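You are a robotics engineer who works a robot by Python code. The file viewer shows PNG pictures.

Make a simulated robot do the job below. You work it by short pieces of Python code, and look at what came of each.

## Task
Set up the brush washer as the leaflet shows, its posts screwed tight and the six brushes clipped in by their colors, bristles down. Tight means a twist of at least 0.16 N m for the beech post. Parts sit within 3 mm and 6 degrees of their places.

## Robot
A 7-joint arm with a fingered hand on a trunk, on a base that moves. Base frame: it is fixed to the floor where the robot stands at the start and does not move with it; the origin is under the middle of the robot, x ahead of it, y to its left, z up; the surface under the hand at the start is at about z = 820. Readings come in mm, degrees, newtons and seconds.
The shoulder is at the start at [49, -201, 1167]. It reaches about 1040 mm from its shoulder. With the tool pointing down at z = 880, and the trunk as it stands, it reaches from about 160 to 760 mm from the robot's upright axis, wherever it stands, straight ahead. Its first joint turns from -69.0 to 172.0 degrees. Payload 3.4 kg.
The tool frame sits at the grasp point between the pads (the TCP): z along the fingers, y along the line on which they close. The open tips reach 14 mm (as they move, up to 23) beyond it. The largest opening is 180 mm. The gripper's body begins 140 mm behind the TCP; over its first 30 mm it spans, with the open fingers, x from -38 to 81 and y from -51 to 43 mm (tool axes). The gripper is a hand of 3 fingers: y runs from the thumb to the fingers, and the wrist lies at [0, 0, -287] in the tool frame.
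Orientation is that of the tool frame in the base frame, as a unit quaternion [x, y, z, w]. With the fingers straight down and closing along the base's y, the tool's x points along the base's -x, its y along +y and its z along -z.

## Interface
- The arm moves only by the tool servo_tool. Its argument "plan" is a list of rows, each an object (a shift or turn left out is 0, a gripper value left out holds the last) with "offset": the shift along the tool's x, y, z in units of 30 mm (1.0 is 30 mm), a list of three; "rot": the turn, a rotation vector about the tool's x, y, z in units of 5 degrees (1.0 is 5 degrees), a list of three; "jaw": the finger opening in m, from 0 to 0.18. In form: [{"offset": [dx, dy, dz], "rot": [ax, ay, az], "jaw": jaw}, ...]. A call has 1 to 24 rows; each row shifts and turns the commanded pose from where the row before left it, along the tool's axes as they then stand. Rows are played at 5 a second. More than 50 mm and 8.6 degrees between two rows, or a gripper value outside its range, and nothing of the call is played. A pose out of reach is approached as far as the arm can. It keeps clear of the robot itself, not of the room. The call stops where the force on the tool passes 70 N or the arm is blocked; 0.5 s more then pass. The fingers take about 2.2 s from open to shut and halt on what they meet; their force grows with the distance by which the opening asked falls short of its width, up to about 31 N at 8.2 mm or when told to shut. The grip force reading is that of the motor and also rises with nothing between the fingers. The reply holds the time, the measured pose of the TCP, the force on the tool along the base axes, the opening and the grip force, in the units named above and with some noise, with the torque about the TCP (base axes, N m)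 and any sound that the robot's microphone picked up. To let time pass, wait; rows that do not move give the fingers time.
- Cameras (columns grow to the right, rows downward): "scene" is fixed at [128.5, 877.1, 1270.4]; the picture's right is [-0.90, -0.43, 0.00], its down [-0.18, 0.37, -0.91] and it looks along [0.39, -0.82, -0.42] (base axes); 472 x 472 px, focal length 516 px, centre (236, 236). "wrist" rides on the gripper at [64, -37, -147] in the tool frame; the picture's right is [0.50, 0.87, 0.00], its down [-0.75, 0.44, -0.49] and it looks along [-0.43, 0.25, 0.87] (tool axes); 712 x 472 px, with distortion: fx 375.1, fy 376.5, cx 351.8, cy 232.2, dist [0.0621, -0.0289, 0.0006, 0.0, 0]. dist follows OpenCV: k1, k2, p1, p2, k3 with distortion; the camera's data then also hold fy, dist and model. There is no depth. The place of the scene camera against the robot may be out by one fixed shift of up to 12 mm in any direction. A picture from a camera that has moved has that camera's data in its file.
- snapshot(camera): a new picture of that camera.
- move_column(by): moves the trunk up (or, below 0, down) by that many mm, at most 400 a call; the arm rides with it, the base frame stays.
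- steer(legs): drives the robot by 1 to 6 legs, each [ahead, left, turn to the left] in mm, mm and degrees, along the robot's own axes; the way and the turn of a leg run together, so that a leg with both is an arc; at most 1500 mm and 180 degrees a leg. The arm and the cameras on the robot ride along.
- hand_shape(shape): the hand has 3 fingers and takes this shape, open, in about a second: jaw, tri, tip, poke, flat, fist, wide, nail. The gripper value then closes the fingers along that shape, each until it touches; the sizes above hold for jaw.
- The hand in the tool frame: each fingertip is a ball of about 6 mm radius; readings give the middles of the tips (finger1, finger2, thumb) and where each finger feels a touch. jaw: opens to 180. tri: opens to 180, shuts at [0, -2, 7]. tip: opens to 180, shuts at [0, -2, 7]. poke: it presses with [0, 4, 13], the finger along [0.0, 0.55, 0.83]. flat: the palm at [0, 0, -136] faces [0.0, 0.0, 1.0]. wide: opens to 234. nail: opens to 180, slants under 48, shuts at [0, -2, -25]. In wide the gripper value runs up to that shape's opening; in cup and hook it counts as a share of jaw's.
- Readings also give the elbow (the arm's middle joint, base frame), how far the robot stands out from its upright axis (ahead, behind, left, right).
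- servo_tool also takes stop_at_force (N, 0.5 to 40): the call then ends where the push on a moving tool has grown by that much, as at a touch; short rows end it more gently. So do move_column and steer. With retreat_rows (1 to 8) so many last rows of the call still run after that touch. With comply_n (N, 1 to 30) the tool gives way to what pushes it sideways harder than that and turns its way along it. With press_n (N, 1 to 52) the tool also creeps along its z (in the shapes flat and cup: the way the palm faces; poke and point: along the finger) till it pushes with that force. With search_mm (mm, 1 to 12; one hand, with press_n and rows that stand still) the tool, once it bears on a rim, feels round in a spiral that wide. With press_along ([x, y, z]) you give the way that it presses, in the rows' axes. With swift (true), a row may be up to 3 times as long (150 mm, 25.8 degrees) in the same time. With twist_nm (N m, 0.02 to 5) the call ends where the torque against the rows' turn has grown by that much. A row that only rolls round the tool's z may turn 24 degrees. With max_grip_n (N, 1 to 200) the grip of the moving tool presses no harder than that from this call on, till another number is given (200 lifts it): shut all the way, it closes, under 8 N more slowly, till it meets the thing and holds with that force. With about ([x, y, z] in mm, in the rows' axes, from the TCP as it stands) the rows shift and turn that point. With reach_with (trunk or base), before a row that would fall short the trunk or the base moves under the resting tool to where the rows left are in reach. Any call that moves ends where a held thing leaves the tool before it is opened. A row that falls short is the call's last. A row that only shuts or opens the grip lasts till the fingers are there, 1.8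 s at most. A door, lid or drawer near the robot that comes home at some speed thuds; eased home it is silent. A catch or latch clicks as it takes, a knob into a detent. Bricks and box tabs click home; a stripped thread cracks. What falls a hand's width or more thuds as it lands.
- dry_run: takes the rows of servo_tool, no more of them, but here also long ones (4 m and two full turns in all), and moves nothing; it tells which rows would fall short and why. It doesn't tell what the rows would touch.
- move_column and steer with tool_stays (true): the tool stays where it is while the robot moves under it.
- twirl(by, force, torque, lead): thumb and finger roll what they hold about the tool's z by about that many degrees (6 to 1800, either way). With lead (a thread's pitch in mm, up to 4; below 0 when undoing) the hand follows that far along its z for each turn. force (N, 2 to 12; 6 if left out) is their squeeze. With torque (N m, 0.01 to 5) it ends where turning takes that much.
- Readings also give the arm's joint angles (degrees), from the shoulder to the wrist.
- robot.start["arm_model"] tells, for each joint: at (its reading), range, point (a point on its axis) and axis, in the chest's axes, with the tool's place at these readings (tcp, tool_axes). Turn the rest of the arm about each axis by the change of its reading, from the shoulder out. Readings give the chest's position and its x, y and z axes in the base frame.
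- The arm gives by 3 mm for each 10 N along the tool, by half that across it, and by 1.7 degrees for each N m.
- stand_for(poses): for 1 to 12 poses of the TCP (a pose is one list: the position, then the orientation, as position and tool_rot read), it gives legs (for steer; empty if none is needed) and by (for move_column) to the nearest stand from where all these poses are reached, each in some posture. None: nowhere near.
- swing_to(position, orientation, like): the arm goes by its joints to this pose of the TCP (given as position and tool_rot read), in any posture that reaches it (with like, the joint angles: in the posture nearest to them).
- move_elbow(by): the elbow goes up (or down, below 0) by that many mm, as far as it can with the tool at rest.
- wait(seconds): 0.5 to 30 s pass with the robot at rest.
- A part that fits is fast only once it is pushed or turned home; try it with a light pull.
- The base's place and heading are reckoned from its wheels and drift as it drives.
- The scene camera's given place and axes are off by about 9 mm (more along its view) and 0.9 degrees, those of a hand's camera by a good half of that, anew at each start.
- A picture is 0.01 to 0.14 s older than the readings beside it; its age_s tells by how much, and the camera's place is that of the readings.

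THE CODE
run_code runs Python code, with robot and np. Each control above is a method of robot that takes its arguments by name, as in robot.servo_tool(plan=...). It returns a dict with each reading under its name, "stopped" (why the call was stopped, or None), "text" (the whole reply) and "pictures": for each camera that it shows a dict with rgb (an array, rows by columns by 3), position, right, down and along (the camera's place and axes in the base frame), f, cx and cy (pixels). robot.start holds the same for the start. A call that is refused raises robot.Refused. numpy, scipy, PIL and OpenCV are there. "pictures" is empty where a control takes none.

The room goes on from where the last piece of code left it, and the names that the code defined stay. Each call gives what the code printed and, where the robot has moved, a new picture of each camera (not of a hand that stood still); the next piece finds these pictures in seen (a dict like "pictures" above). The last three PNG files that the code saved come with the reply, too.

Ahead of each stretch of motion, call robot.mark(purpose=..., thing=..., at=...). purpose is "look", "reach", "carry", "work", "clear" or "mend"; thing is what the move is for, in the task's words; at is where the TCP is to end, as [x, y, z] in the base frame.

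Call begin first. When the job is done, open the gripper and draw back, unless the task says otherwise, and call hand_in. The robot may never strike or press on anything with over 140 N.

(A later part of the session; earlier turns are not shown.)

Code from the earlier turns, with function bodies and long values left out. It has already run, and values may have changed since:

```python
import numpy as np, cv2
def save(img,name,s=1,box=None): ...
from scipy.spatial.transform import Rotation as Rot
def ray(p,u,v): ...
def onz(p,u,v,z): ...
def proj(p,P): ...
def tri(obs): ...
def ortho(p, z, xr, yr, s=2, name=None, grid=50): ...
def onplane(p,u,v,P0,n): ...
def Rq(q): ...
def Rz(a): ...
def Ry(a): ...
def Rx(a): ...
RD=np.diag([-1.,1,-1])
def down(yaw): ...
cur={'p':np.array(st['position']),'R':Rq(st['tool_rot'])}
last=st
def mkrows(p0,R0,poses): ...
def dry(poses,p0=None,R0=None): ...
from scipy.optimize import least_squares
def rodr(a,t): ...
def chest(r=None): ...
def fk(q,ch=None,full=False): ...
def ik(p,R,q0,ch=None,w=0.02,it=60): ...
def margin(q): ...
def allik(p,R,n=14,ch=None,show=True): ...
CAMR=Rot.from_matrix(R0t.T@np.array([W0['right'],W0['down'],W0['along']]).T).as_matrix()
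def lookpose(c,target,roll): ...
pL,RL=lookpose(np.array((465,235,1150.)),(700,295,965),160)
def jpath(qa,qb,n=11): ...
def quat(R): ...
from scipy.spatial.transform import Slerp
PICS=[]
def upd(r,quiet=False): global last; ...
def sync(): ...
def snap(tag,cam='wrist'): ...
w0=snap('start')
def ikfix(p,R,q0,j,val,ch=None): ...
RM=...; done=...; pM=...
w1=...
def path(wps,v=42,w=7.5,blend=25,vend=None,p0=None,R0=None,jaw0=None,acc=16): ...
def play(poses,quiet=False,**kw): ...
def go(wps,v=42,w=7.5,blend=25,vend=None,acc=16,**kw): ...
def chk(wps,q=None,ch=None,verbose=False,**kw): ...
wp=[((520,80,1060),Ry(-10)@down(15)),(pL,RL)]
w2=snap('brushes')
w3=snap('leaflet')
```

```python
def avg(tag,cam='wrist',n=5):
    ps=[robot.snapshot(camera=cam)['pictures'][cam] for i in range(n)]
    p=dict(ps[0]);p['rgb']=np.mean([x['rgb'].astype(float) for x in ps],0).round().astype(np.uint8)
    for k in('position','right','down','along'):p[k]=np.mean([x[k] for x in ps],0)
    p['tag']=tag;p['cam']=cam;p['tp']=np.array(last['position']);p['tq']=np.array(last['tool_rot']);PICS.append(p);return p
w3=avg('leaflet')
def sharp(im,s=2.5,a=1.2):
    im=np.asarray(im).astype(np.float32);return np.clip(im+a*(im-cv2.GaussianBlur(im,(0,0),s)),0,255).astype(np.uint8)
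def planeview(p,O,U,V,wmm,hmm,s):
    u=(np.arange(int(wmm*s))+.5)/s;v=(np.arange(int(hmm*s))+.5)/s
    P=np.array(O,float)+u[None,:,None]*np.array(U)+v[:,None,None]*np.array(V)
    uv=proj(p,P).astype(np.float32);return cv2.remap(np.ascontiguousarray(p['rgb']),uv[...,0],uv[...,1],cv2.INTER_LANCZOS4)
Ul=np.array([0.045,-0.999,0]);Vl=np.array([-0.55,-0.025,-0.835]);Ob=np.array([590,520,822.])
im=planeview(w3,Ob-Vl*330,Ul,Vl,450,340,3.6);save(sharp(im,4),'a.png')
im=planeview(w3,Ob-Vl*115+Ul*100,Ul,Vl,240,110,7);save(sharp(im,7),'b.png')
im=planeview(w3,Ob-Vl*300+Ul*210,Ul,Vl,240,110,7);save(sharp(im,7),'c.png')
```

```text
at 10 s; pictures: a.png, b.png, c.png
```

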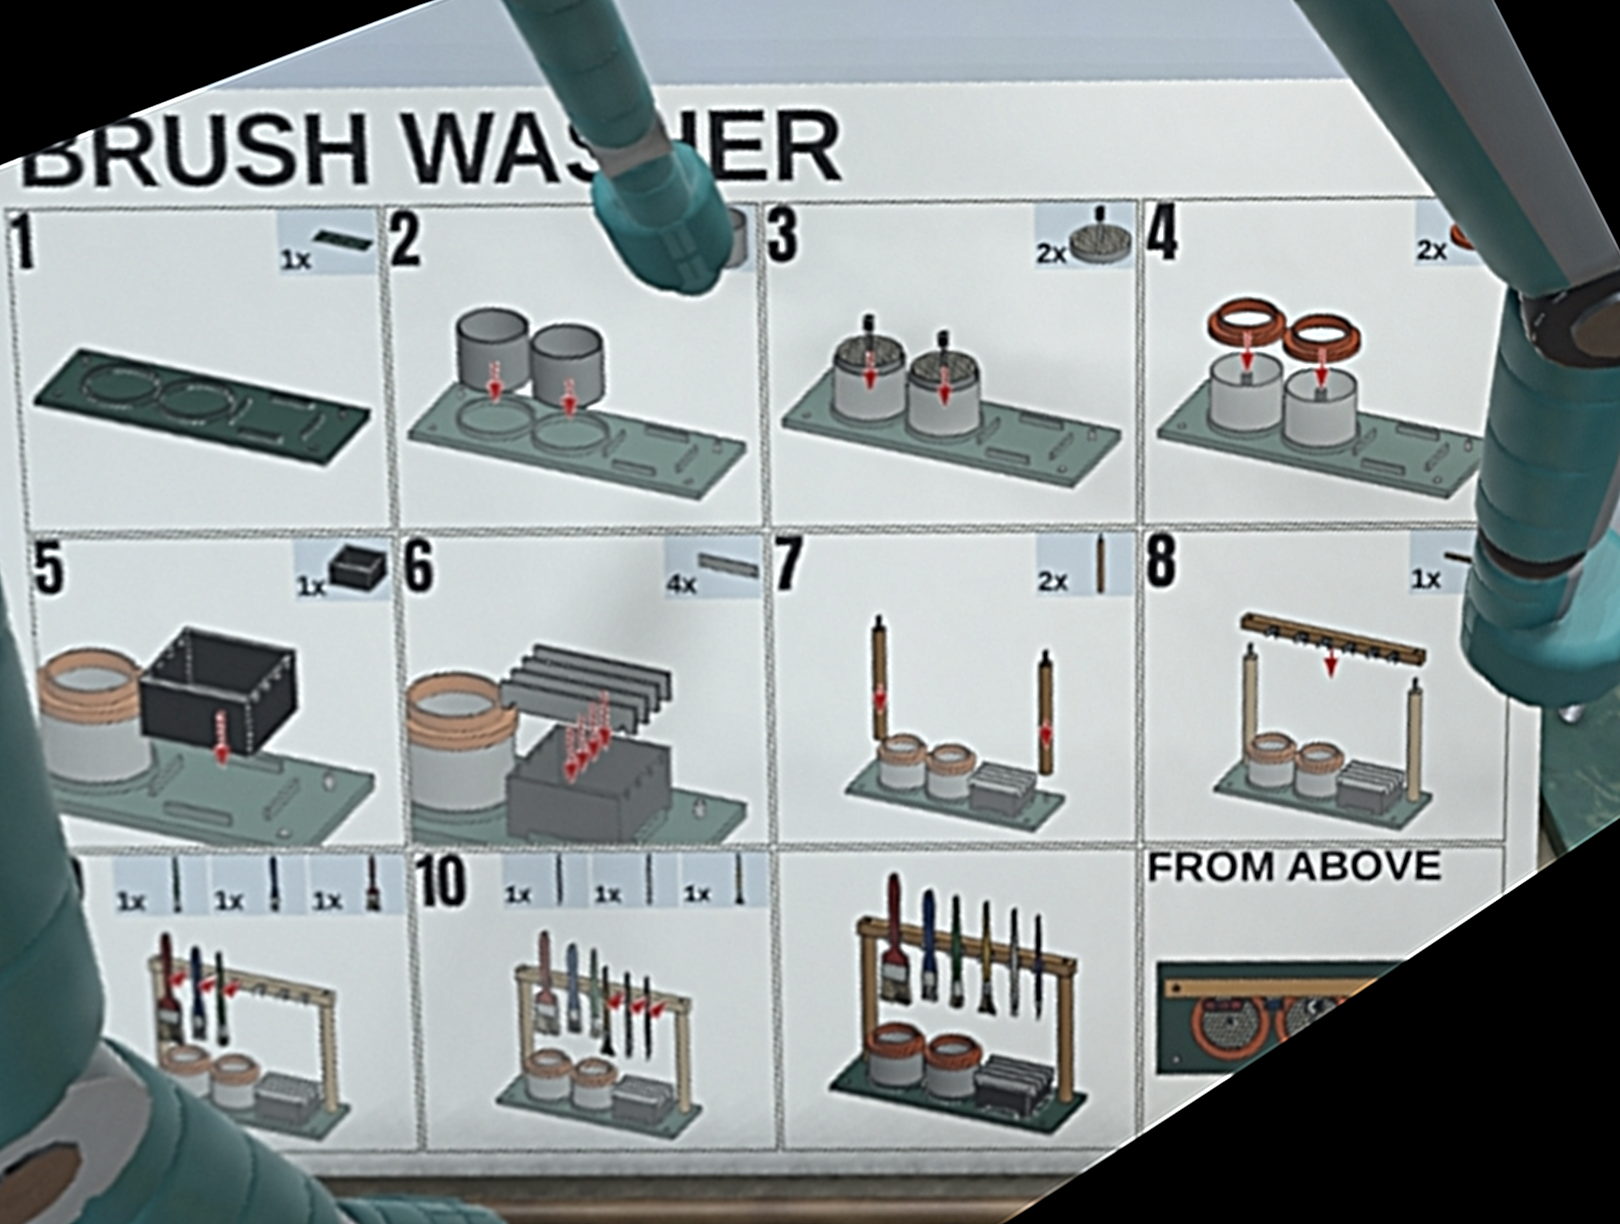

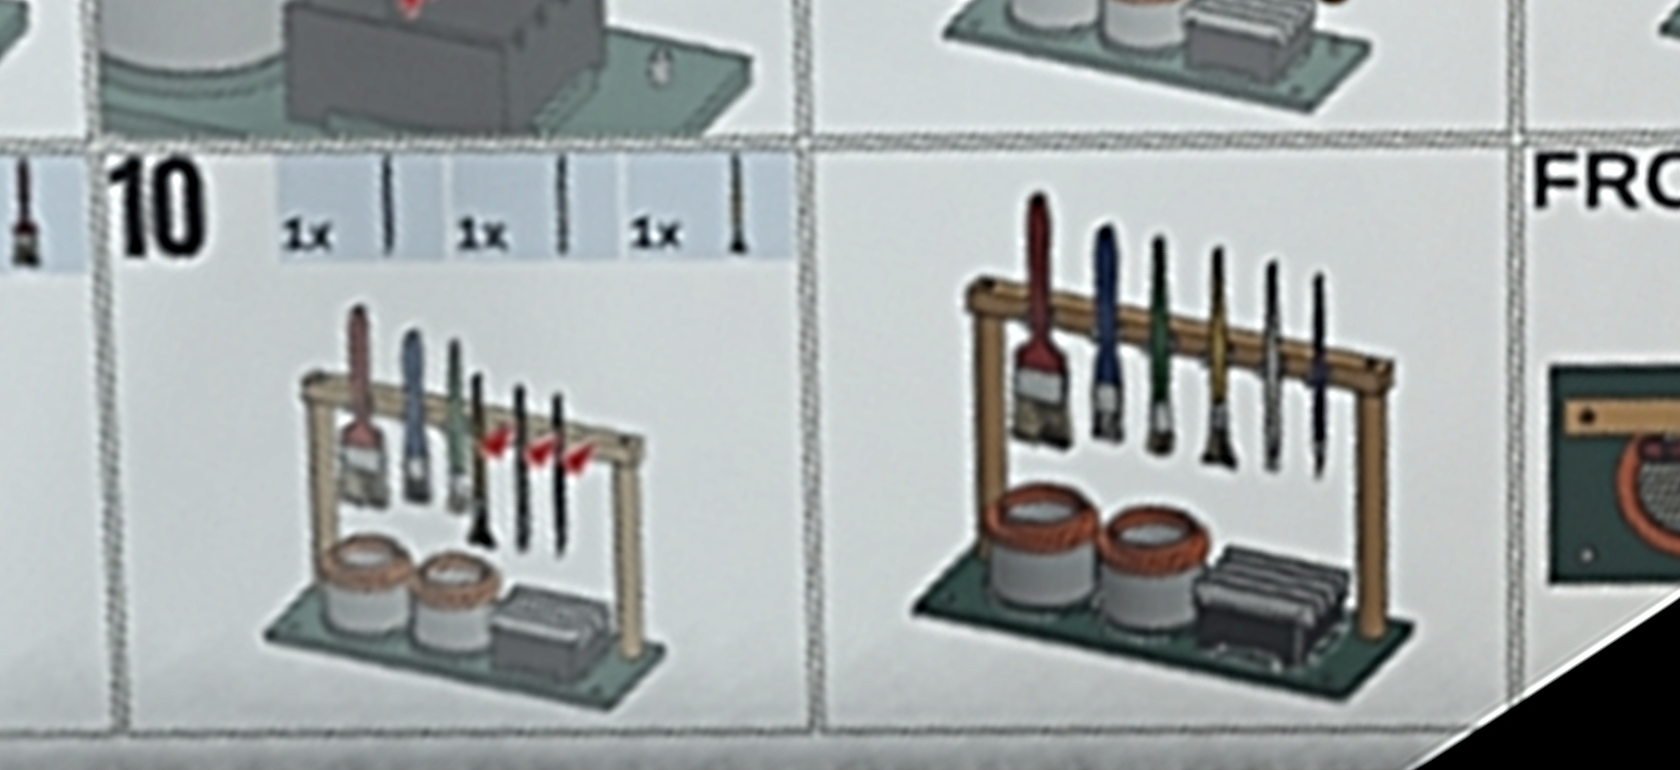

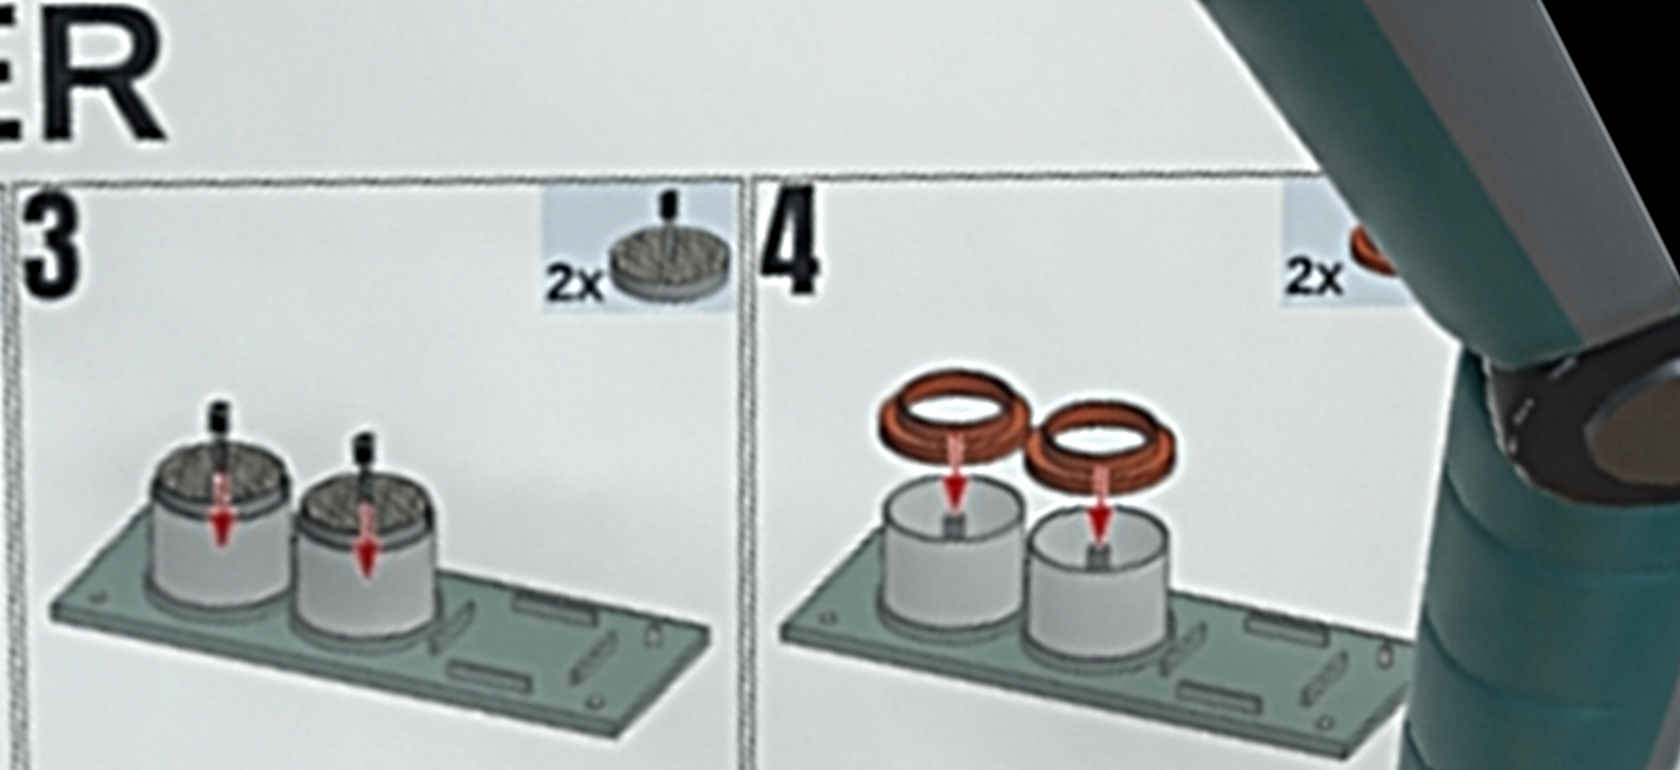

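```python
robot.mark(purpose='reach',thing='first jar',at=[553,-415,875])
wp=[((560,130,1035),Ry(-12)@down(5)),((600,-90,1000),down(0))]
chk(wp);go(wp)
w4=avg('base1',n=3)
wp=[((615,-310,985),down(-10))]
chk(wp);go(wp)
w5=avg('base2',n=3)
save(w4['rgb'],'a.png',2);save(w5['rgb'],'b.png',2)
```

```text
chk worst 0.0 margin 9.0 end q [ 116.6   31.4 -104.3   79.1  -72.1   90.1  135.5]
t 13.4 stop None p [598.8, -89.9, 1001.2] F [-0.3, 0.1, -0.1] T [-0.01, -0.02, 0.0] open 180.0 gf 0.1 q [106.7, 31.1, -89.9, 79.2, -82.0, 97.5, 138.7]
   joints allow a turn about the tool's z of : [30.0, -310.0]
  err [-1.2  0.1  1.2] [ 0.  -0.3  0. ] rows 11
chk worst 0.0 margin 19.1 end q [ 112.    51.8 -101.4   75.7  -80.5   94.2  123.2]
t 15.5 stop None p [614.6, -310.7, 983.6] F [0.5, 0.4, 0.2] T [-0.03, 0.02, 0.01] open 180.0 gf 0.1 q [106.3, 51.8, -91.4, 76.5, -85.2, 98.5, 124.7]
   joints allow a turn about the tool's z of : [50.0, -290.0]
  err [-0.4 -0.7 -1.4] [0.2 0.1 0.2] rows 8
at 15 s; pictures: scene, wrist, a.png, b.png
```

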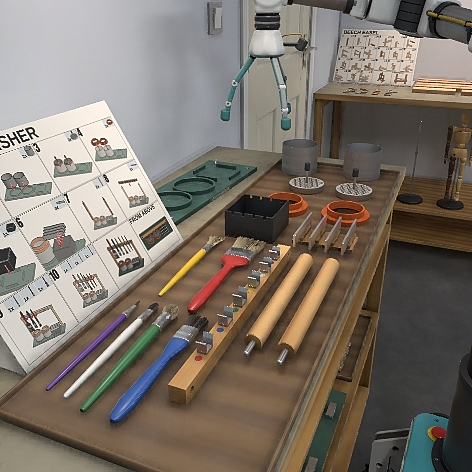

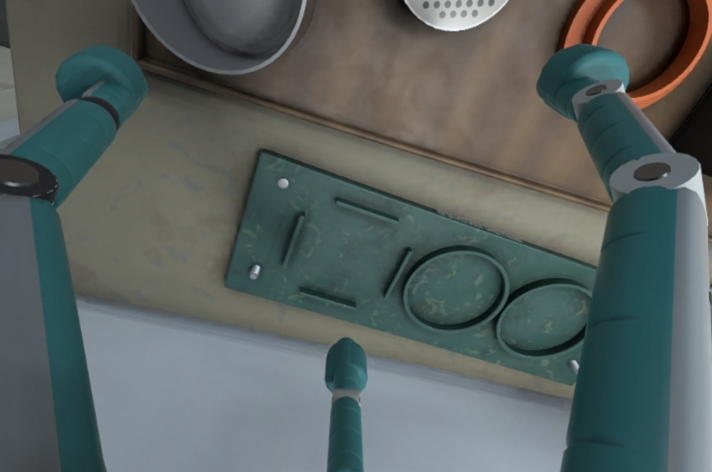

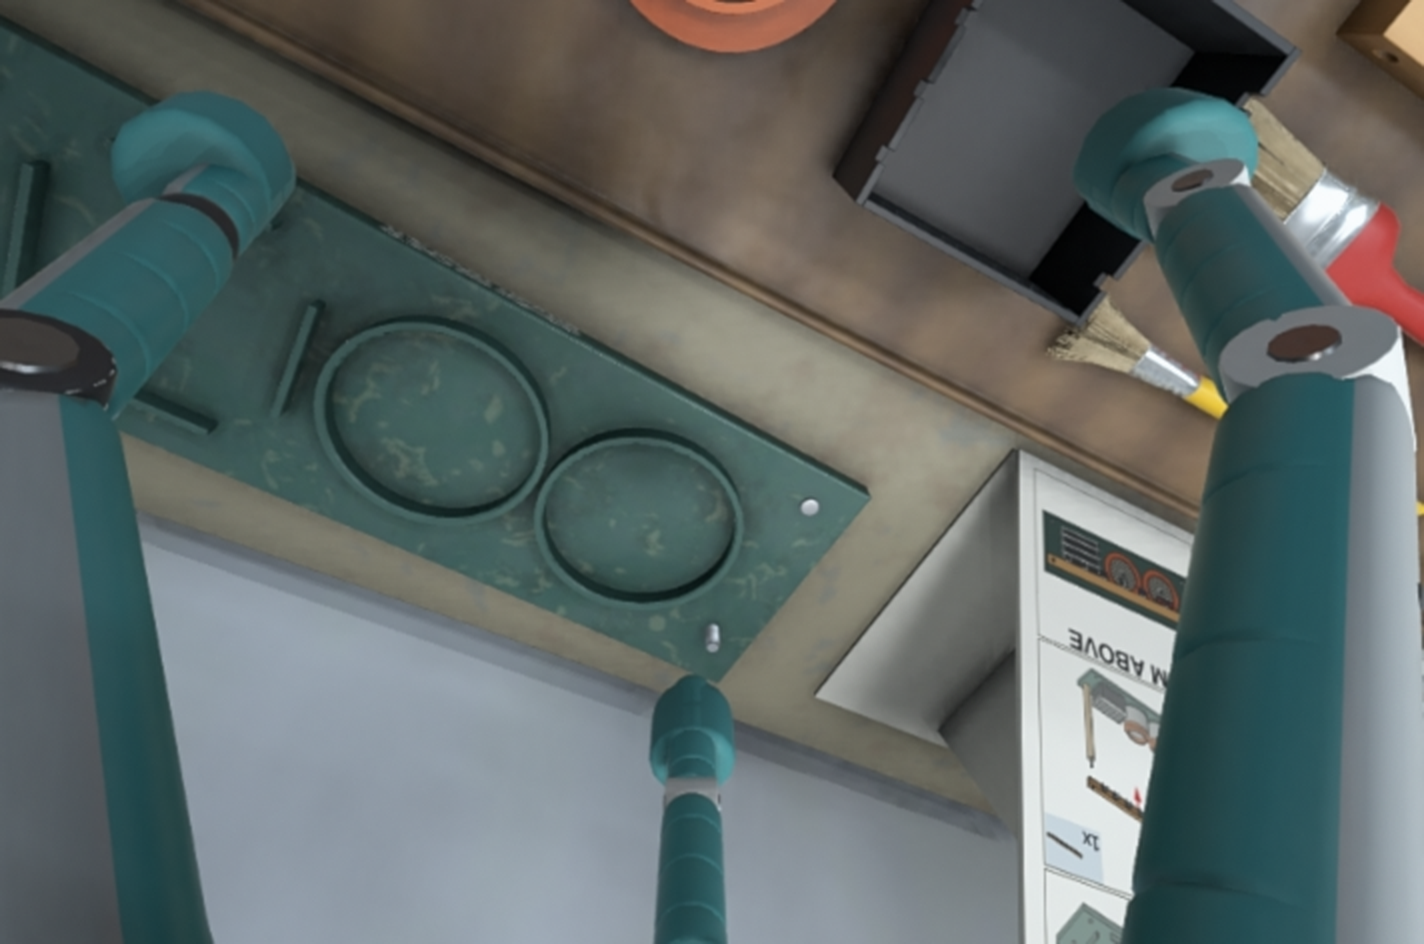

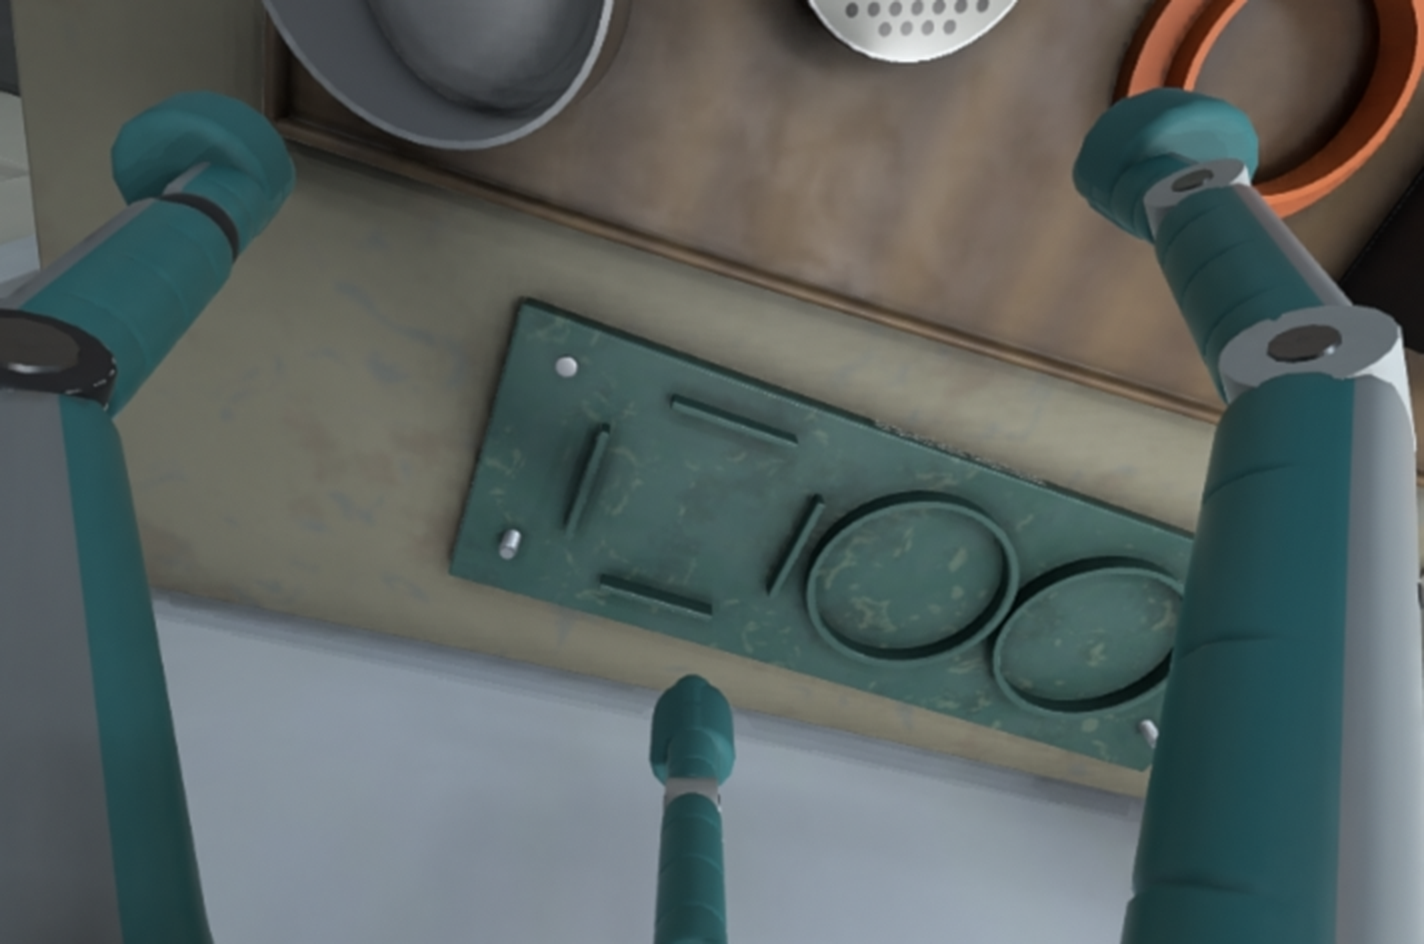

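```python
wp=[((585,-390,985),down(60)),((556,-416,960),down(120))]
chk(wp);go(wp,w=8.2)
w6=avg('jar1',n=3)
save(w6['rgb'],'a.png',2)
s1=avg('scene1','scene',3);save(s1['rgb'],'b.png',6,(220,20,420,220))
```

```text
chk worst 0.0 margin 17.4 end q [108.7  66.9 -97.   82.4 -85.6  95.9 -14.6]
t 19.5 stop None p [557.6, -415.6, 960.1] F [-0.3, 0.5, -1.1] T [0.0, 0.01, 0.01] open 180.0 gf 0.1 q [104.1, 66.7, -90.1, 83.4, -88.0, 98.5, -13.3]
   joints allow a turn about the tool's z of : [180.0, -150.0]
  err [1.6 0.4 0.1] [-0.3  0.2  0.2] rows 18
at 20 s; pictures: scene, wrist, a.png, b.png
```

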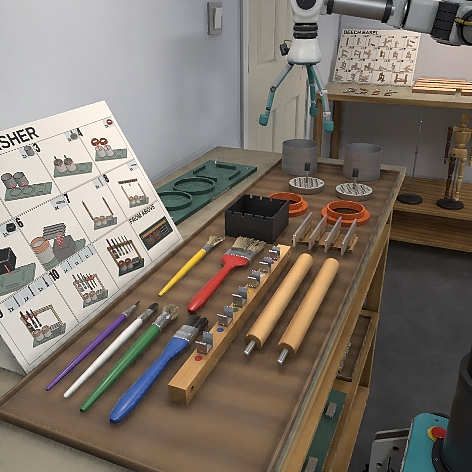

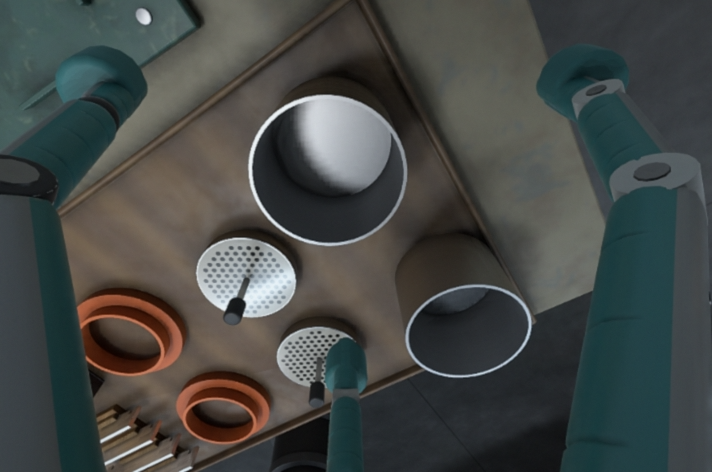

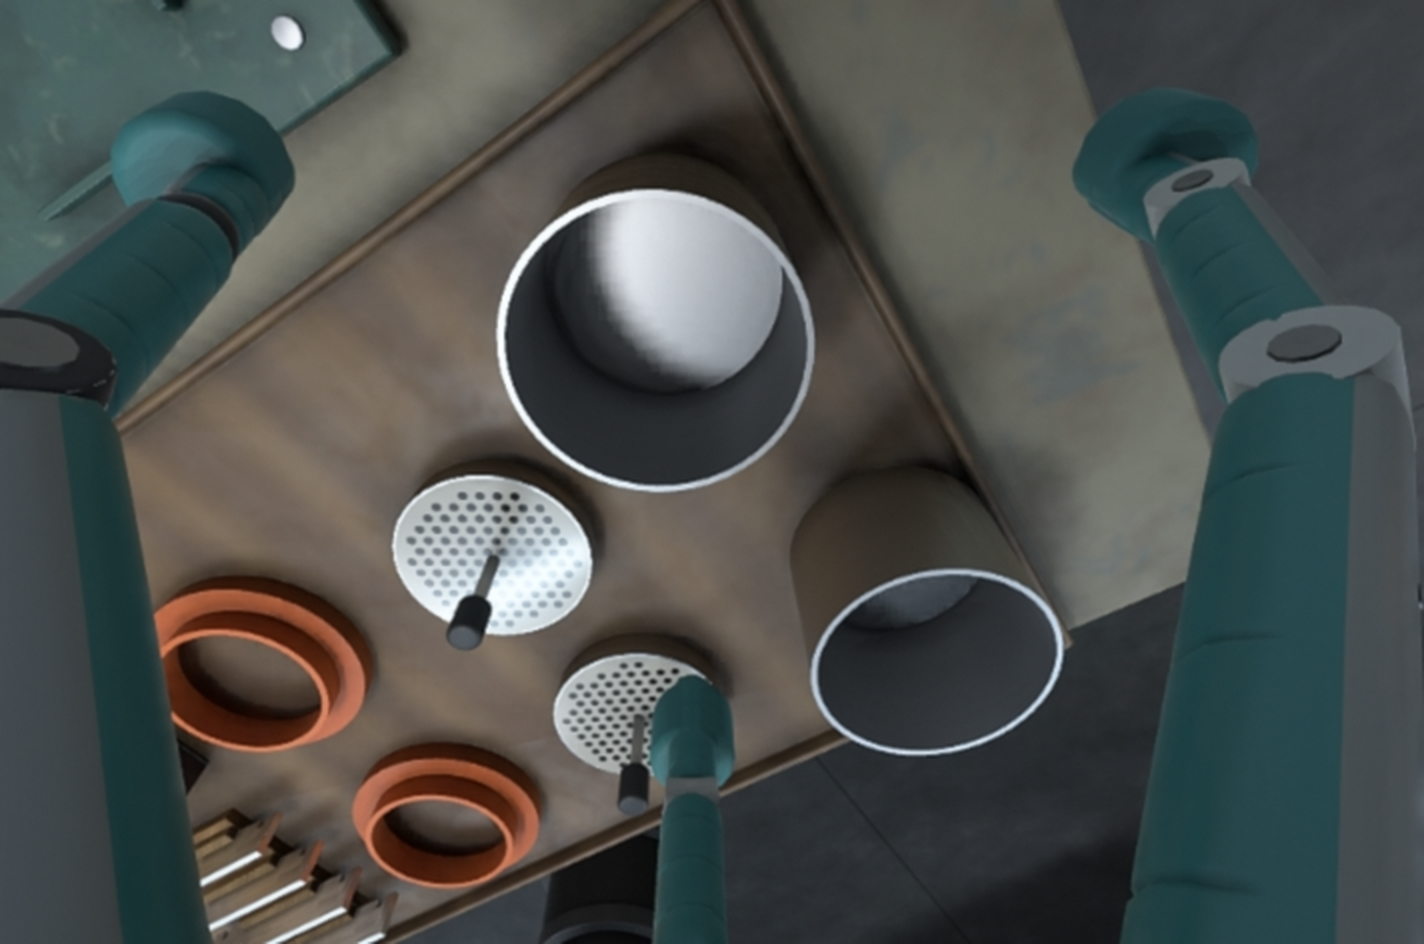

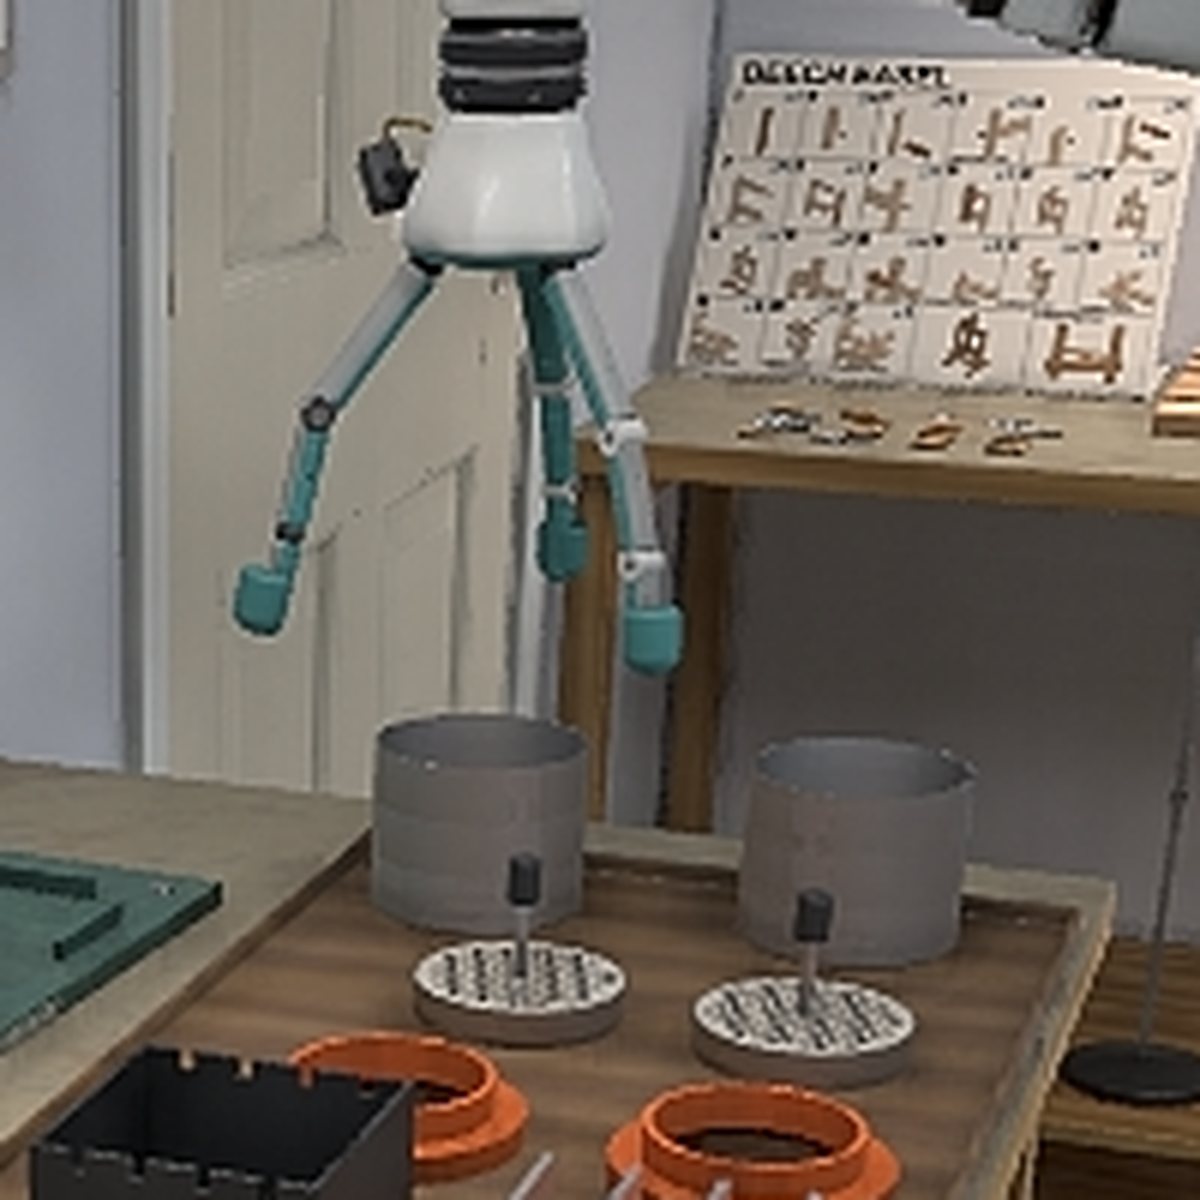

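```python
np.set_printoptions(precision=2,suppress=True,linewidth=170)
for i in range(3):
    r=robot.snapshot(camera='wrist');p=r['pictures']['wrist'];print(p['position'],p['along'].tolist(),r.get('position'),r.get('tool_rot'))
print(r.keys())
for p in PICS:
    if p['cam']=='wrist':
        R=Rq(p['tq']);print(p['tag'],R.T@(p['position']-p['tp']),Rot.from_matrix(R.T@np.array([p['right'],p['down'],p['along']]).T@CAMR.T).as_rotvec(degrees=True))
```

```text
[ 620.5 -452.4 1107.4] [-0.4297, 0.2401, -0.8704] None None
[ 620.5 -452.4 1107.4] [-0.4297, 0.2401, -0.8704] None None
[ 620.5 -452.4 1107.4] [-0.4297, 0.2401, -0.8704] None None
dict_keys(['stopped', 'text', 'taken', 'pictures'])
start [  62.42  -39.33 -148.48] [ 0. -0.  0.]
mid [  63.38  -38.31 -147.01] [ 0.04  0.05 -0.08]
brushes [  63.34  -36.21 -147.9 ] [ 0.04  0.   -0.13]
leaflet [  64.1   -37.81 -147.52] [ 0.06 -0.02  0.05]
leaflet [  64.1   -37.81 -147.52] [ 0.06 -0.02  0.05]
base1 [  63.02  -36.8  -146.28] [-0.07  0.17 -0.05]
base2 [  65.18  -35.44 -147.48] [-0.08 -0.02 -0.02]
jar1 [  63.86  -35.14 -147.29] [-0.01  0.   -0.06]
at 20 s; pictures: none, as the robot has not moved
```

```python
CAMt=np.array([63.7,-36.8,-147.2])
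a_=np.array([-0.426,0.246,0.870]);a_/=np.linalg.norm(a_);r_=np.array([0.5,0.8660254,0]);a_-=r_*(a_@r_);a_/=np.linalg.norm(a_)
CAMR=np.array([r_,np.cross(a_,r_),a_]).T
def toolof(p):
    Rc=Rot.from_matrix(np.array([p['right'],p['down'],p['along']]).T).as_matrix();R=Rc@CAMR.T
    return np.array(p['position'])-R@CAMt,R
for p in PICS:
    if p['cam']=='wrist':
        t,R=toolof(p);print(p['tag'],t,Rot.from_matrix(R@RD.T).as_rotvec(degrees=True))
CAL=np.zeros(6)
def cal(p,c=None,extra=None):
    c=(CAL if p.get('cam','wrist')=='wrist' else CALS) if c is None else c
    Rc=Rot.from_matrix(np.array([p['right'],p['down'],p['along']]).T).as_matrix()
    q=dict(p);q['position']=np.array(p['position'])+Rc@c[:3];R=Rc@Rot.from_rotvec(c[3:6],degrees=True).as_matrix()
    if extra is not None:
        q['position']=q['position']+extra[:3];R=Rot.from_rotvec(extra[3:6],degrees=True).as_matrix()@R
    q['right'],q['down'],q['along']=R.T;return q
CALS=np.zeros(6)
V={'w0':w0,'w1':w1,'w2':w2,'w3':w3,'w4':w4,'w5':w5,'w6':w6}
def U(x,y,s=2): return (x/s-.5,y/s-.5)
PTS={'screwR':[('w0',U(415,496,2.2)),('w5',U(566,367)),('w6',U(287,33))],
'screwL':[('w0',U(911,722,2.2)),('w1',U(546,664)),('w4',U(809,507))],
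'yel':[('w1',U(939,824)),('w2',U(760,503))],
'knob1':[('w0',U(639,303,2.2)),('w6',U(463,636))],
'knob2':[('w0',U(752,55,2.2)),('w6',U(632,803))],
'leafc':[('w0',U(915,847,2.2)),('w1',U(482,796)),('w4',U(815,696)),('w2',U(196,465))],
'purp':[('w1',U(938,856)),('w2',U(764,553)),('w3',(711-U(487,1088,2.4)[0],471-U(487,1088,2.4)[1]))],
}
names=list(PTS)
def res(x):
    c=x[:6];out=[c[:3]/4,c[3:]/0.5]
    for i,n in enumerate(names):
        for v,uv in PTS[n]: out.append((proj(cal(V[v],c),x[6+3*i:9+3*i])-uv)/0.6)
    return np.concatenate(out)
x0=np.r_[np.zeros(6),np.concatenate([tri([(V[v],*uv) for v,uv in PTS[n]])[0] for n in names])]
s=least_squares(res,x0);print(s.x[:6]);print(s.fun[6:]*.6)
for i,n in enumerate(names):print(n,s.x[6+3*i:9+3*i],x0[6+3*i:9+3*i])
print(np.sqrt(np.diag(np.linalg.inv(s.jac.T@s.jac)))[:9])
CAL=s.x[:6].copy()
```

```text
start [ 428.5  -245.68 1130.57] [ 0.09 -0.01 -0.11]
mid [ 480.73 -150.97 1019.33] [ 0.17  0.14 29.99]
brushes [ 490.77  130.15 1052.07] [ 0.06  0.21 30.05]
leaflet [ 587.09  265.55 1041.82] [ -3.54 -26.04  -0.29]
leaflet [ 587.09  265.55 1041.82] [ -3.54 -26.04  -0.29]
base1 [ 599.05  -89.72 1000.14] [ 0.05 -0.19  0.06]
base2 [ 613.47 -308.95  983.97] [ 0.28  0.08 -9.73]
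jar1 [ 556.22 -416.61  960.2 ] [  0.     0.4  120.22]
[-0.44  6.54 -6.46 -0.02  0.81  0.35]
[ 0.75 -0.19 -0.82 -0.63 -0.56 -0.    0.53 -0.3   0.01  0.17 -0.4   0.06 -0.33  0.18  0.28 -0.15  0.22  0.61  0.47  0.03  0.21  0.37  0.47  0.03 -0.01 -1.23 -0.28  1.02
 -0.29  0.26  0.3  -0.23 -0.63  0.73 -0.08 -0.65  0.32 -0.05]
screwR [ 678.61 -342.81  841.23] [ 676.69 -347.29  842.54]
screwL [688.54  28.52 834.23] [686.5   18.79 830.96]
yel [539.39 293.34 833.91] [543.42 290.15 821.19]
knob1 [ 489.83 -277.5   896.16] [ 492.43 -281.01  890.04]
knob2 [ 374.88 -280.49  895.81] [ 377.75 -283.21  888.45]
leafc [805.02 112.92 825.07] [808.12 107.19 816.35]
purp [553.58 324.17 836.01] [557.58 319.52 824.72]
[0.82 1.29 1.36 0.15 0.13 0.1  0.75 0.45 3.02]
at 20 s; pictures: none, as the robot has not moved
```

```python
from scipy.ndimage import map_coordinates, gaussian_filter
FM=np.zeros((472,712),np.uint8)
for poly in ([(0,150),(50,105),(52,60),(90,40),(135,50),(153,85),(125,135),(66,208),(85,330),(110,472),(0,472)],[(318,345),(345,332),(374,345),(372,472),(322,472)],[(532,75),(570,38),(630,50),(640,100),(675,148),(712,152),(712,472),(555,472),(580,320),(603,210),(570,130),(540,112)]):
    cv2.fillPoly(FM,[np.array(poly)],1)
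def circ(c,th): return np.stack([c[0]+c[3]*np.cos(th),c[1]+c[3]*np.sin(th),np.full_like(th,c[2])],-1)
def chan(p,kind):
    im=p['rgb'].astype(float)
    return im[...,0]-im[...,2] if kind=='o' else im.mean(2)
def findedge(p,c,mode,kind='g',k=4,n=72,mask=FM,rng_=None,thr=3):
    th=np.linspace(0,2*np.pi,n,endpoint=False) if rng_ is None else np.radians(np.linspace(*rng_,n))
    uv=proj(p,circ(c,th));uv2=proj(p,circ(c,th+1e-3));t=uv2-uv;t/=np.linalg.norm(t,axis=1)[:,None];nn=np.stack([t[:,1],-t[:,0]],1)
    o=proj(p,circ([c[0],c[1],c[2],c[3]+1],th))-uv;nn*=np.sign((o*nn).sum(1))[:,None]
    g=gaussian_filter(chan(p,kind),0.6);s=np.arange(-k-2,k+2.01,.1);out=[];H,W=g.shape
    for i in range(len(th)):
        u,v=uv[i]
        if not(k+3<u<W-k-4 and k+3<v<H-k-4) or (mask is not None and mask[int(v),int(u)]):continue
        pr=np.mean([map_coordinates(g,[v+s*nn[i,1]+d*t[i,1],u+s*nn[i,0]+d*t[i,0]],order=1) for d in(-1,0,1)],0)
        pr=gaussian_filter(pr,5)
        if mode=='ridge': f=-np.gradient(np.gradient(gaussian_filter(pr,6)))*100*2
        elif mode=='out': f=-np.gradient(pr)*10
        elif mode=='in': f=np.gradient(pr)*10
        else: f=np.abs(np.gradient(pr))*10
        m=np.abs(s)<=k;j=np.argmax(np.where(m,f,-1e9))
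        if f[j]>thr and abs(s[j])<k-.15: out.append(uv[i]+s[j]*nn[i])
    return np.array(out).reshape(-1,2)
def rays(p,uv):
    K=np.array([[p['f'],0,p['cx']],[0,p.get('fy',p['f']),p['cy']],[0,0,1.]])
    xy=cv2.undistortPoints(np.asarray(uv,float).reshape(-1,1,2),K,np.array(p.get('dist',np.zeros(5)),float))[:,0]
    return xy[:,:1]*p['right']+xy[:,1:]*p['down']+p['along']
def cres(p,c,uv):
    if len(uv)==0:return np.zeros(0)
    d=rays(p,uv);P=p['position']+d*((c[2]-p['position'][2])/d[:,2:3]);th=np.arctan2(P[:,1]-c[1],P[:,0]-c[0])
    a=proj(p,circ(c,th));t=proj(p,circ(c,th+1e-3))-a;t/=np.linalg.norm(t,axis=1)[:,None]
    return (uv-a)[:,0]*t[:,1]-(uv-a)[:,1]*t[:,0]
def fitc(obs,z0=850,zfix=None,rfix=None):
    # obs: list of (calibrated picture, pixel list)
    P=np.array([onz(p,u,v,zfix or z0) for p,uv in obs for u,v in uv]);A=np.c_[2*P[:,:2],np.ones(len(P))];b=(P[:,:2]**2).sum(1);w=np.linalg.lstsq(A,b,rcond=None)[0]
    x0=[w[0],w[1],zfix or z0,np.sqrt(w[2]+w[0]**2+w[1]**2)]
    def f(x): return np.concatenate([cres(p,x,np.array(uv,float)) for p,uv in obs]+[[0 if zfix is None else (x[2]-zfix)*100,0 if rfix is None else (x[3]-rfix)*100]])
    s=least_squares(f,x0,loss='soft_l1',f_scale=.5);return s.x,float(np.median(np.abs(s.fun)))
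def UU(l,s=2): return np.array([U(x,y,s) for x,y in l])
C=lambda v:cal(V[v])
CIR={}
CIR['jar1']=(fitc([(C('w6'),UU([(501,335),(655,192),(811,345),(660,488),(545,440)])),(C('w5'),UU([(460,145),(600,30),(290,40),(360,112)])),(C('w0'),UU([(428,310),(350,388),(260,352),(380,218)],2.2))],900)[0],'ridge','g',['w6','w5','w0'])
CIR['jar2']=(fitc([(C('w6'),UU([(815,675),(945,572),(1060,650),(925,752)]))],zfix=CIR['jar1'][0][2])[0],'ridge','g',['w6','w0'])
CIR['sv1']=(fitc([(C('w6'),UU([(393,545),(490,475),(593,560),(510,634)])),(C('w0'),UU([(568,270),(645,191),(732,280),(655,358)],2.2))],840)[0],'out','g',['w6','w5','w0','w1'])
CIR['sv2']=(fitc([(C('w6'),UU([(554,712),(635,654),(600,765),(690,668)])),(C('w0'),UU([(660,50),(752,156),(847,50)],2.2))],840)[0],'out','g',['w6','w0'])
CIR['c1']=(fitc([(C('w1'),UU([(600,268),(685,187),(773,272),(690,362)])),(C('w0'),UU([(808,405),(872,345),(940,405),(868,472)],2.2)),(C('w6'),UU([(225,632),(325,705),(255,749),(160,670)]))],850)[0],'ridge','o',['w0','w1','w6','w5'])
CIR['c2']=(fitc([(C('w0'),UU([(938,185),(1020,95),(1090,160),(1005,260)],2.2)),(C('w6'),UU([(368,835),(435,797),(507,842),(445,885)]))],850)[0],'ridge','o',['w0','w1','w6'])
CIR['bL']=(fitc([(C('w4'),UU([(540,520),(640,440),(738,520),(640,604)])),(C('w1'),UU([(306,615),(385,558),(492,630),(410,690)]))],842)[0],'ridge','g',['w0','w1','w4','w5'])
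CIR['bR']=(fitc([(C('w4'),UU([(320,405),(420,322),(545,435),(450,520)])),(C('w5'),UU([(810,592),(925,502),(1014,575),(895,660)]))],842)[0],'ridge','g',['w0','w1','w4','w5'])
for k,v in CIR.items():print(k,v[0])
def ba(k):
    global CAL,EX
    E={n:{v:findedge(cal(V[v],extra=EX.get(v)),c,m,kd,k=k,thr=2) for v in vs} for n,(c,m,kd,vs) in CIR.items()}
    cn=list(CIR);vn=list(V);nP=len(names)
    def f(x):
        c=x[:6];ex=x[6:6+6*len(vn)].reshape(-1,6);X=x[6+6*len(vn):];cv_={v:cal(V[v],c,ex[i]) for i,v in enumerate(vn)}
        out=[c[:3]/5,c[3:]/.6,(ex[:,:3]/.6).ravel(),(ex[:,3:]/.08).ravel()]
        for i,n in enumerate(names):
            for v,uv in PTS[n]: out.append((proj(cv_[v],X[3*i:3*i+3])-uv)/.6)
        for i,n in enumerate(cn):
            for v,uv in E[n].items():
                r=cres(cv_[v],X[3*nP+4*i:3*nP+4*i+4],uv);out.append(np.tanh(r/.8)*.8/1.0)
        return np.concatenate(out)
    x0=np.r_[CAL,np.concatenate([EX.get(v,np.zeros(6)) for v in vn]),np.concatenate([tri([(C(v),*uv) for v,uv in PTS[n]])[0] for n in names]),np.concatenate([CIR[n][0] for n in cn])]
    s=least_squares(f,x0);x=s.x;CAL=x[:6].copy();EX={v:x[6+6*i:12+6*i] for i,v in enumerate(vn)};X=x[6+6*len(vn):]
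    print('CAL',CAL,'sd',np.sqrt(np.diag(np.linalg.pinv(s.jac.T@s.jac)))[:6])
    for i,n in enumerate(cn):
        CIR[n]=(X[3*nP+4*i:3*nP+4*i+4],)+CIR[n][1:];print(n,CIR[n][0],{v:(len(uv),round(float(np.median(np.abs(cres(cal(V[v],extra=EX[v]),CIR[n][0],uv)))),2) if len(uv) else None) for v,uv in E[n].items()})
    for i,n in enumerate(names):print(n,X[3*i:3*i+3])
    return E
EX={}
E=ba(3);E=ba(1.8);print(EX)
```

```text
jar1 [ 552.63 -402.01  906.13   45.56]
jar2 [ 392.23 -427.57  906.13   45.58]
sv1 [ 489.62 -277.96  848.1    42.52]
sv2 [ 374.86 -280.33  848.12   42.33]
c1 [ 491.49 -137.18  854.99   37.04]
c2 [ 358.62 -144.54  855.68   36.59]
bL [737.74 -42.11 840.7   49.85]
bR [ 732.32 -150.12  844.88   49.88]
CAL [ 2.18  4.99 -5.47 -0.04  0.39  0.35] sd [0.62 1.38 2.28 0.09 0.1  0.12]
jar1 [ 552.57 -402.76  902.62   46.03] {'w6': (72, 0.21), 'w5': (29, 0.21), 'w0': (44, 0.06)}
jar2 [  7601993.28  -4036611.1  -11729093.4   -2190468.46] {'w6': (72, 1141.59), 'w0': (0, None)}
sv1 [ 489.37 -276.53  843.89   43.03] {'w6': (68, 0.07), 'w5': (19, 0.07), 'w0': (72, 0.05), 'w1': (6, 0.2)}
sv2 [ 373.57 -279.03  843.75   43.02] {'w6': (41, 0.09), 'w0': (45, 0.07)}
c1 [ 491.73 -135.5   852.11   37.27] {'w0': (72, 0.22), 'w1': (72, 0.07), 'w6': (54, 0.07), 'w5': (24, 0.09)}
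c2 [ 357.01 -141.95  851.85   37.21] {'w0': (72, 0.14), 'w1': (48, 0.07), 'w6': (72, 0.08)}
bL [735.43 -44.3  843.89  49.71] {'w0': (51, 0.08), 'w1': (72, 0.21), 'w4': (72, 0.18), 'w5': (49, 0.21)}
bR [ 733.9  -150.98  843.36   49.79] {'w0': (72, 0.13), 'w1': (72, 0.33), 'w4': (72, 0.27), 'w5': (72, 0.21)}
screwR [ 680.17 -343.42  837.24]
screwL [688.5   27.68 832.76]
yel [539.37 291.87 832.55]
knob1 [ 489.23 -276.36  891.97]
knob2 [ 373.48 -279.29  891.74]
leafc [804.36 110.88 824.69]
purp [553.93 324.39 833.08]
code20:69: RuntimeWarning: invalid value encountered in sqrt
  print('CAL',CAL,'sd',np.sqrt(np.diag(np.linalg.pinv(s.jac.T@s.jac)))[:6])
CAL [ 2.18  5.01 -5.47 -0.04  0.38  0.36] sd [0.61 1.38 2.28 0.09 0.1  0.12]
jar1 [ 552.57 -402.76  902.74   46.01] {'w6': (72, 0.2), 'w5': (29, 0.2), 'w0': (44, 0.01)}
jar2 [ 3.31e+09  8.21e+09 -1.88e+09 -1.19e+09] {'w6': (0, None), 'w0': (6, 641.24)}
sv1 [ 489.43 -276.59  844.06   43.01] {'w6': (68, 0.08), 'w5': (19, 0.13), 'w0': (72, 0.06), 'w1': (21, 0.14)}
sv2 [ 373.63 -279.04  843.88   43.01] {'w6': (41, 0.08), 'w0': (45, 0.09)}
c1 [ 491.78 -135.5   852.18   37.26] {'w0': (72, 0.22), 'w1': (72, 0.12), 'w6': (54, 0.1), 'w5': (23, 0.12)}
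c2 [ 357.1  -141.95  851.93   37.21] {'w0': (72, 0.13), 'w1': (51, 0.08), 'w6': (72, 0.09)}
bL [735.56 -44.25 843.81  49.72] {'w0': (50, 0.1), 'w1': (72, 0.2), 'w4': (72, 0.2), 'w5': (53, 0.19)}
bR [ 734.02 -150.99  843.32   49.81] {'w0': (72, 0.1), 'w1': (70, 0.31), 'w4': (69, 0.22), 'w5': (72, 0.21)}
screwR [ 680.13 -343.47  837.4 ]
screwL [688.59  27.72 832.73]
yel [539.44 291.91 832.52]
knob1 [ 489.27 -276.37  892.06]
knob2 [ 373.54 -279.29  891.83]
leafc [804.41 110.88 824.73]
purp [553.99 324.41 833.08]
{'w0': array([-0.05,  1.06, -0.73,  0.06,  0.1 ,  0.09]), 'w1': array([-0.39,  0.17,  0.38,  0.02, -0.01,  0.  ]), 'w2': array([-0.19, -0.07, -0.22, -0.01,  0.04,  0.  ]), 'w3': array([-0.22,  0.05, -0.05,  0.  ,  0.02,  0.01]), 'w4': array([ 0.35, -0.32,  0.2 , -0.04, -0.07, -0.01]), 'w5': array([ 0.26, -0.96,  0.61, -0.03, -0.1 , -0.07]), 'w6': array([ 0.22,  0.07, -0.19, -0.02, -0.04, -0.02])}
at 20 s; pictures: none, as the robot has not moved
```

```python
def Cx(v): return cal(V[v],extra=EX.get(v))
c=np.array([392,-428,902.7,46.]);c,_=fitc([(Cx('w6'),UU([(815,675),(945,572),(1060,650),(925,752)]))],zfix=902.7)
c,m=fitc([(Cx('w6'),findedge(Cx('w6'),c,'ridge'))],zfix=902.7);print('jar2',c,m);CIR['jar2']=(c,'ridge','g',['w6'])
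print('wall',onz(Cx('w5'),*U(400,632),823),onz(Cx('w5'),*U(1000,775),823),onz(Cx('w4'),*U(400,603),823))
ortho(Cx('w4'),835,(640,860),(-380,80),3.5,'a.png',grid=20)
ortho(Cx('w5'),835,(640,860),(-380,80),3.5,'b.png',grid=20)
robot.mark(purpose='reach',thing='first jar',at=[553,-403,884])
go([((552.6,-402.8,930),down(120),140),((552.6,-402.8,884),down(120),118)],v=22,max_grip_n=12)
print(last['fingertips'])
```

```text
jar2 [ 391.59 -427.8   902.7    45.89] 0.04272805211543986
wall [ 866.47 -388.23  823.  ] [859.07 -18.52 823.  ] [ 859.62 -131.83  823.  ]
t 21.1 stop None p [550.4, -403.7, 884.3] F [-1.0, 0.2, 1.0] T [0.04, 0.01, 0.04] open 111.0 gf 0.0 q [96.7, 67.8, -91.4, 86.9, -89.8, 90.0, -10.9]
   touch : [None, [-50.6, 30.9, 7.0], None]
   joints allow a turn about the tool's z of : [180.0, -160.0]
  err [-2.2 -0.9  0.3] [-0.16 -0.04 -0.  ] rows 5
[[51.7, 30.8, 8.2], [-55.5, 31.9, 7.6], [-0.3, -61.1, 7.3]]
at 21 s; pictures: scene, wrist, a.png, b.png
```

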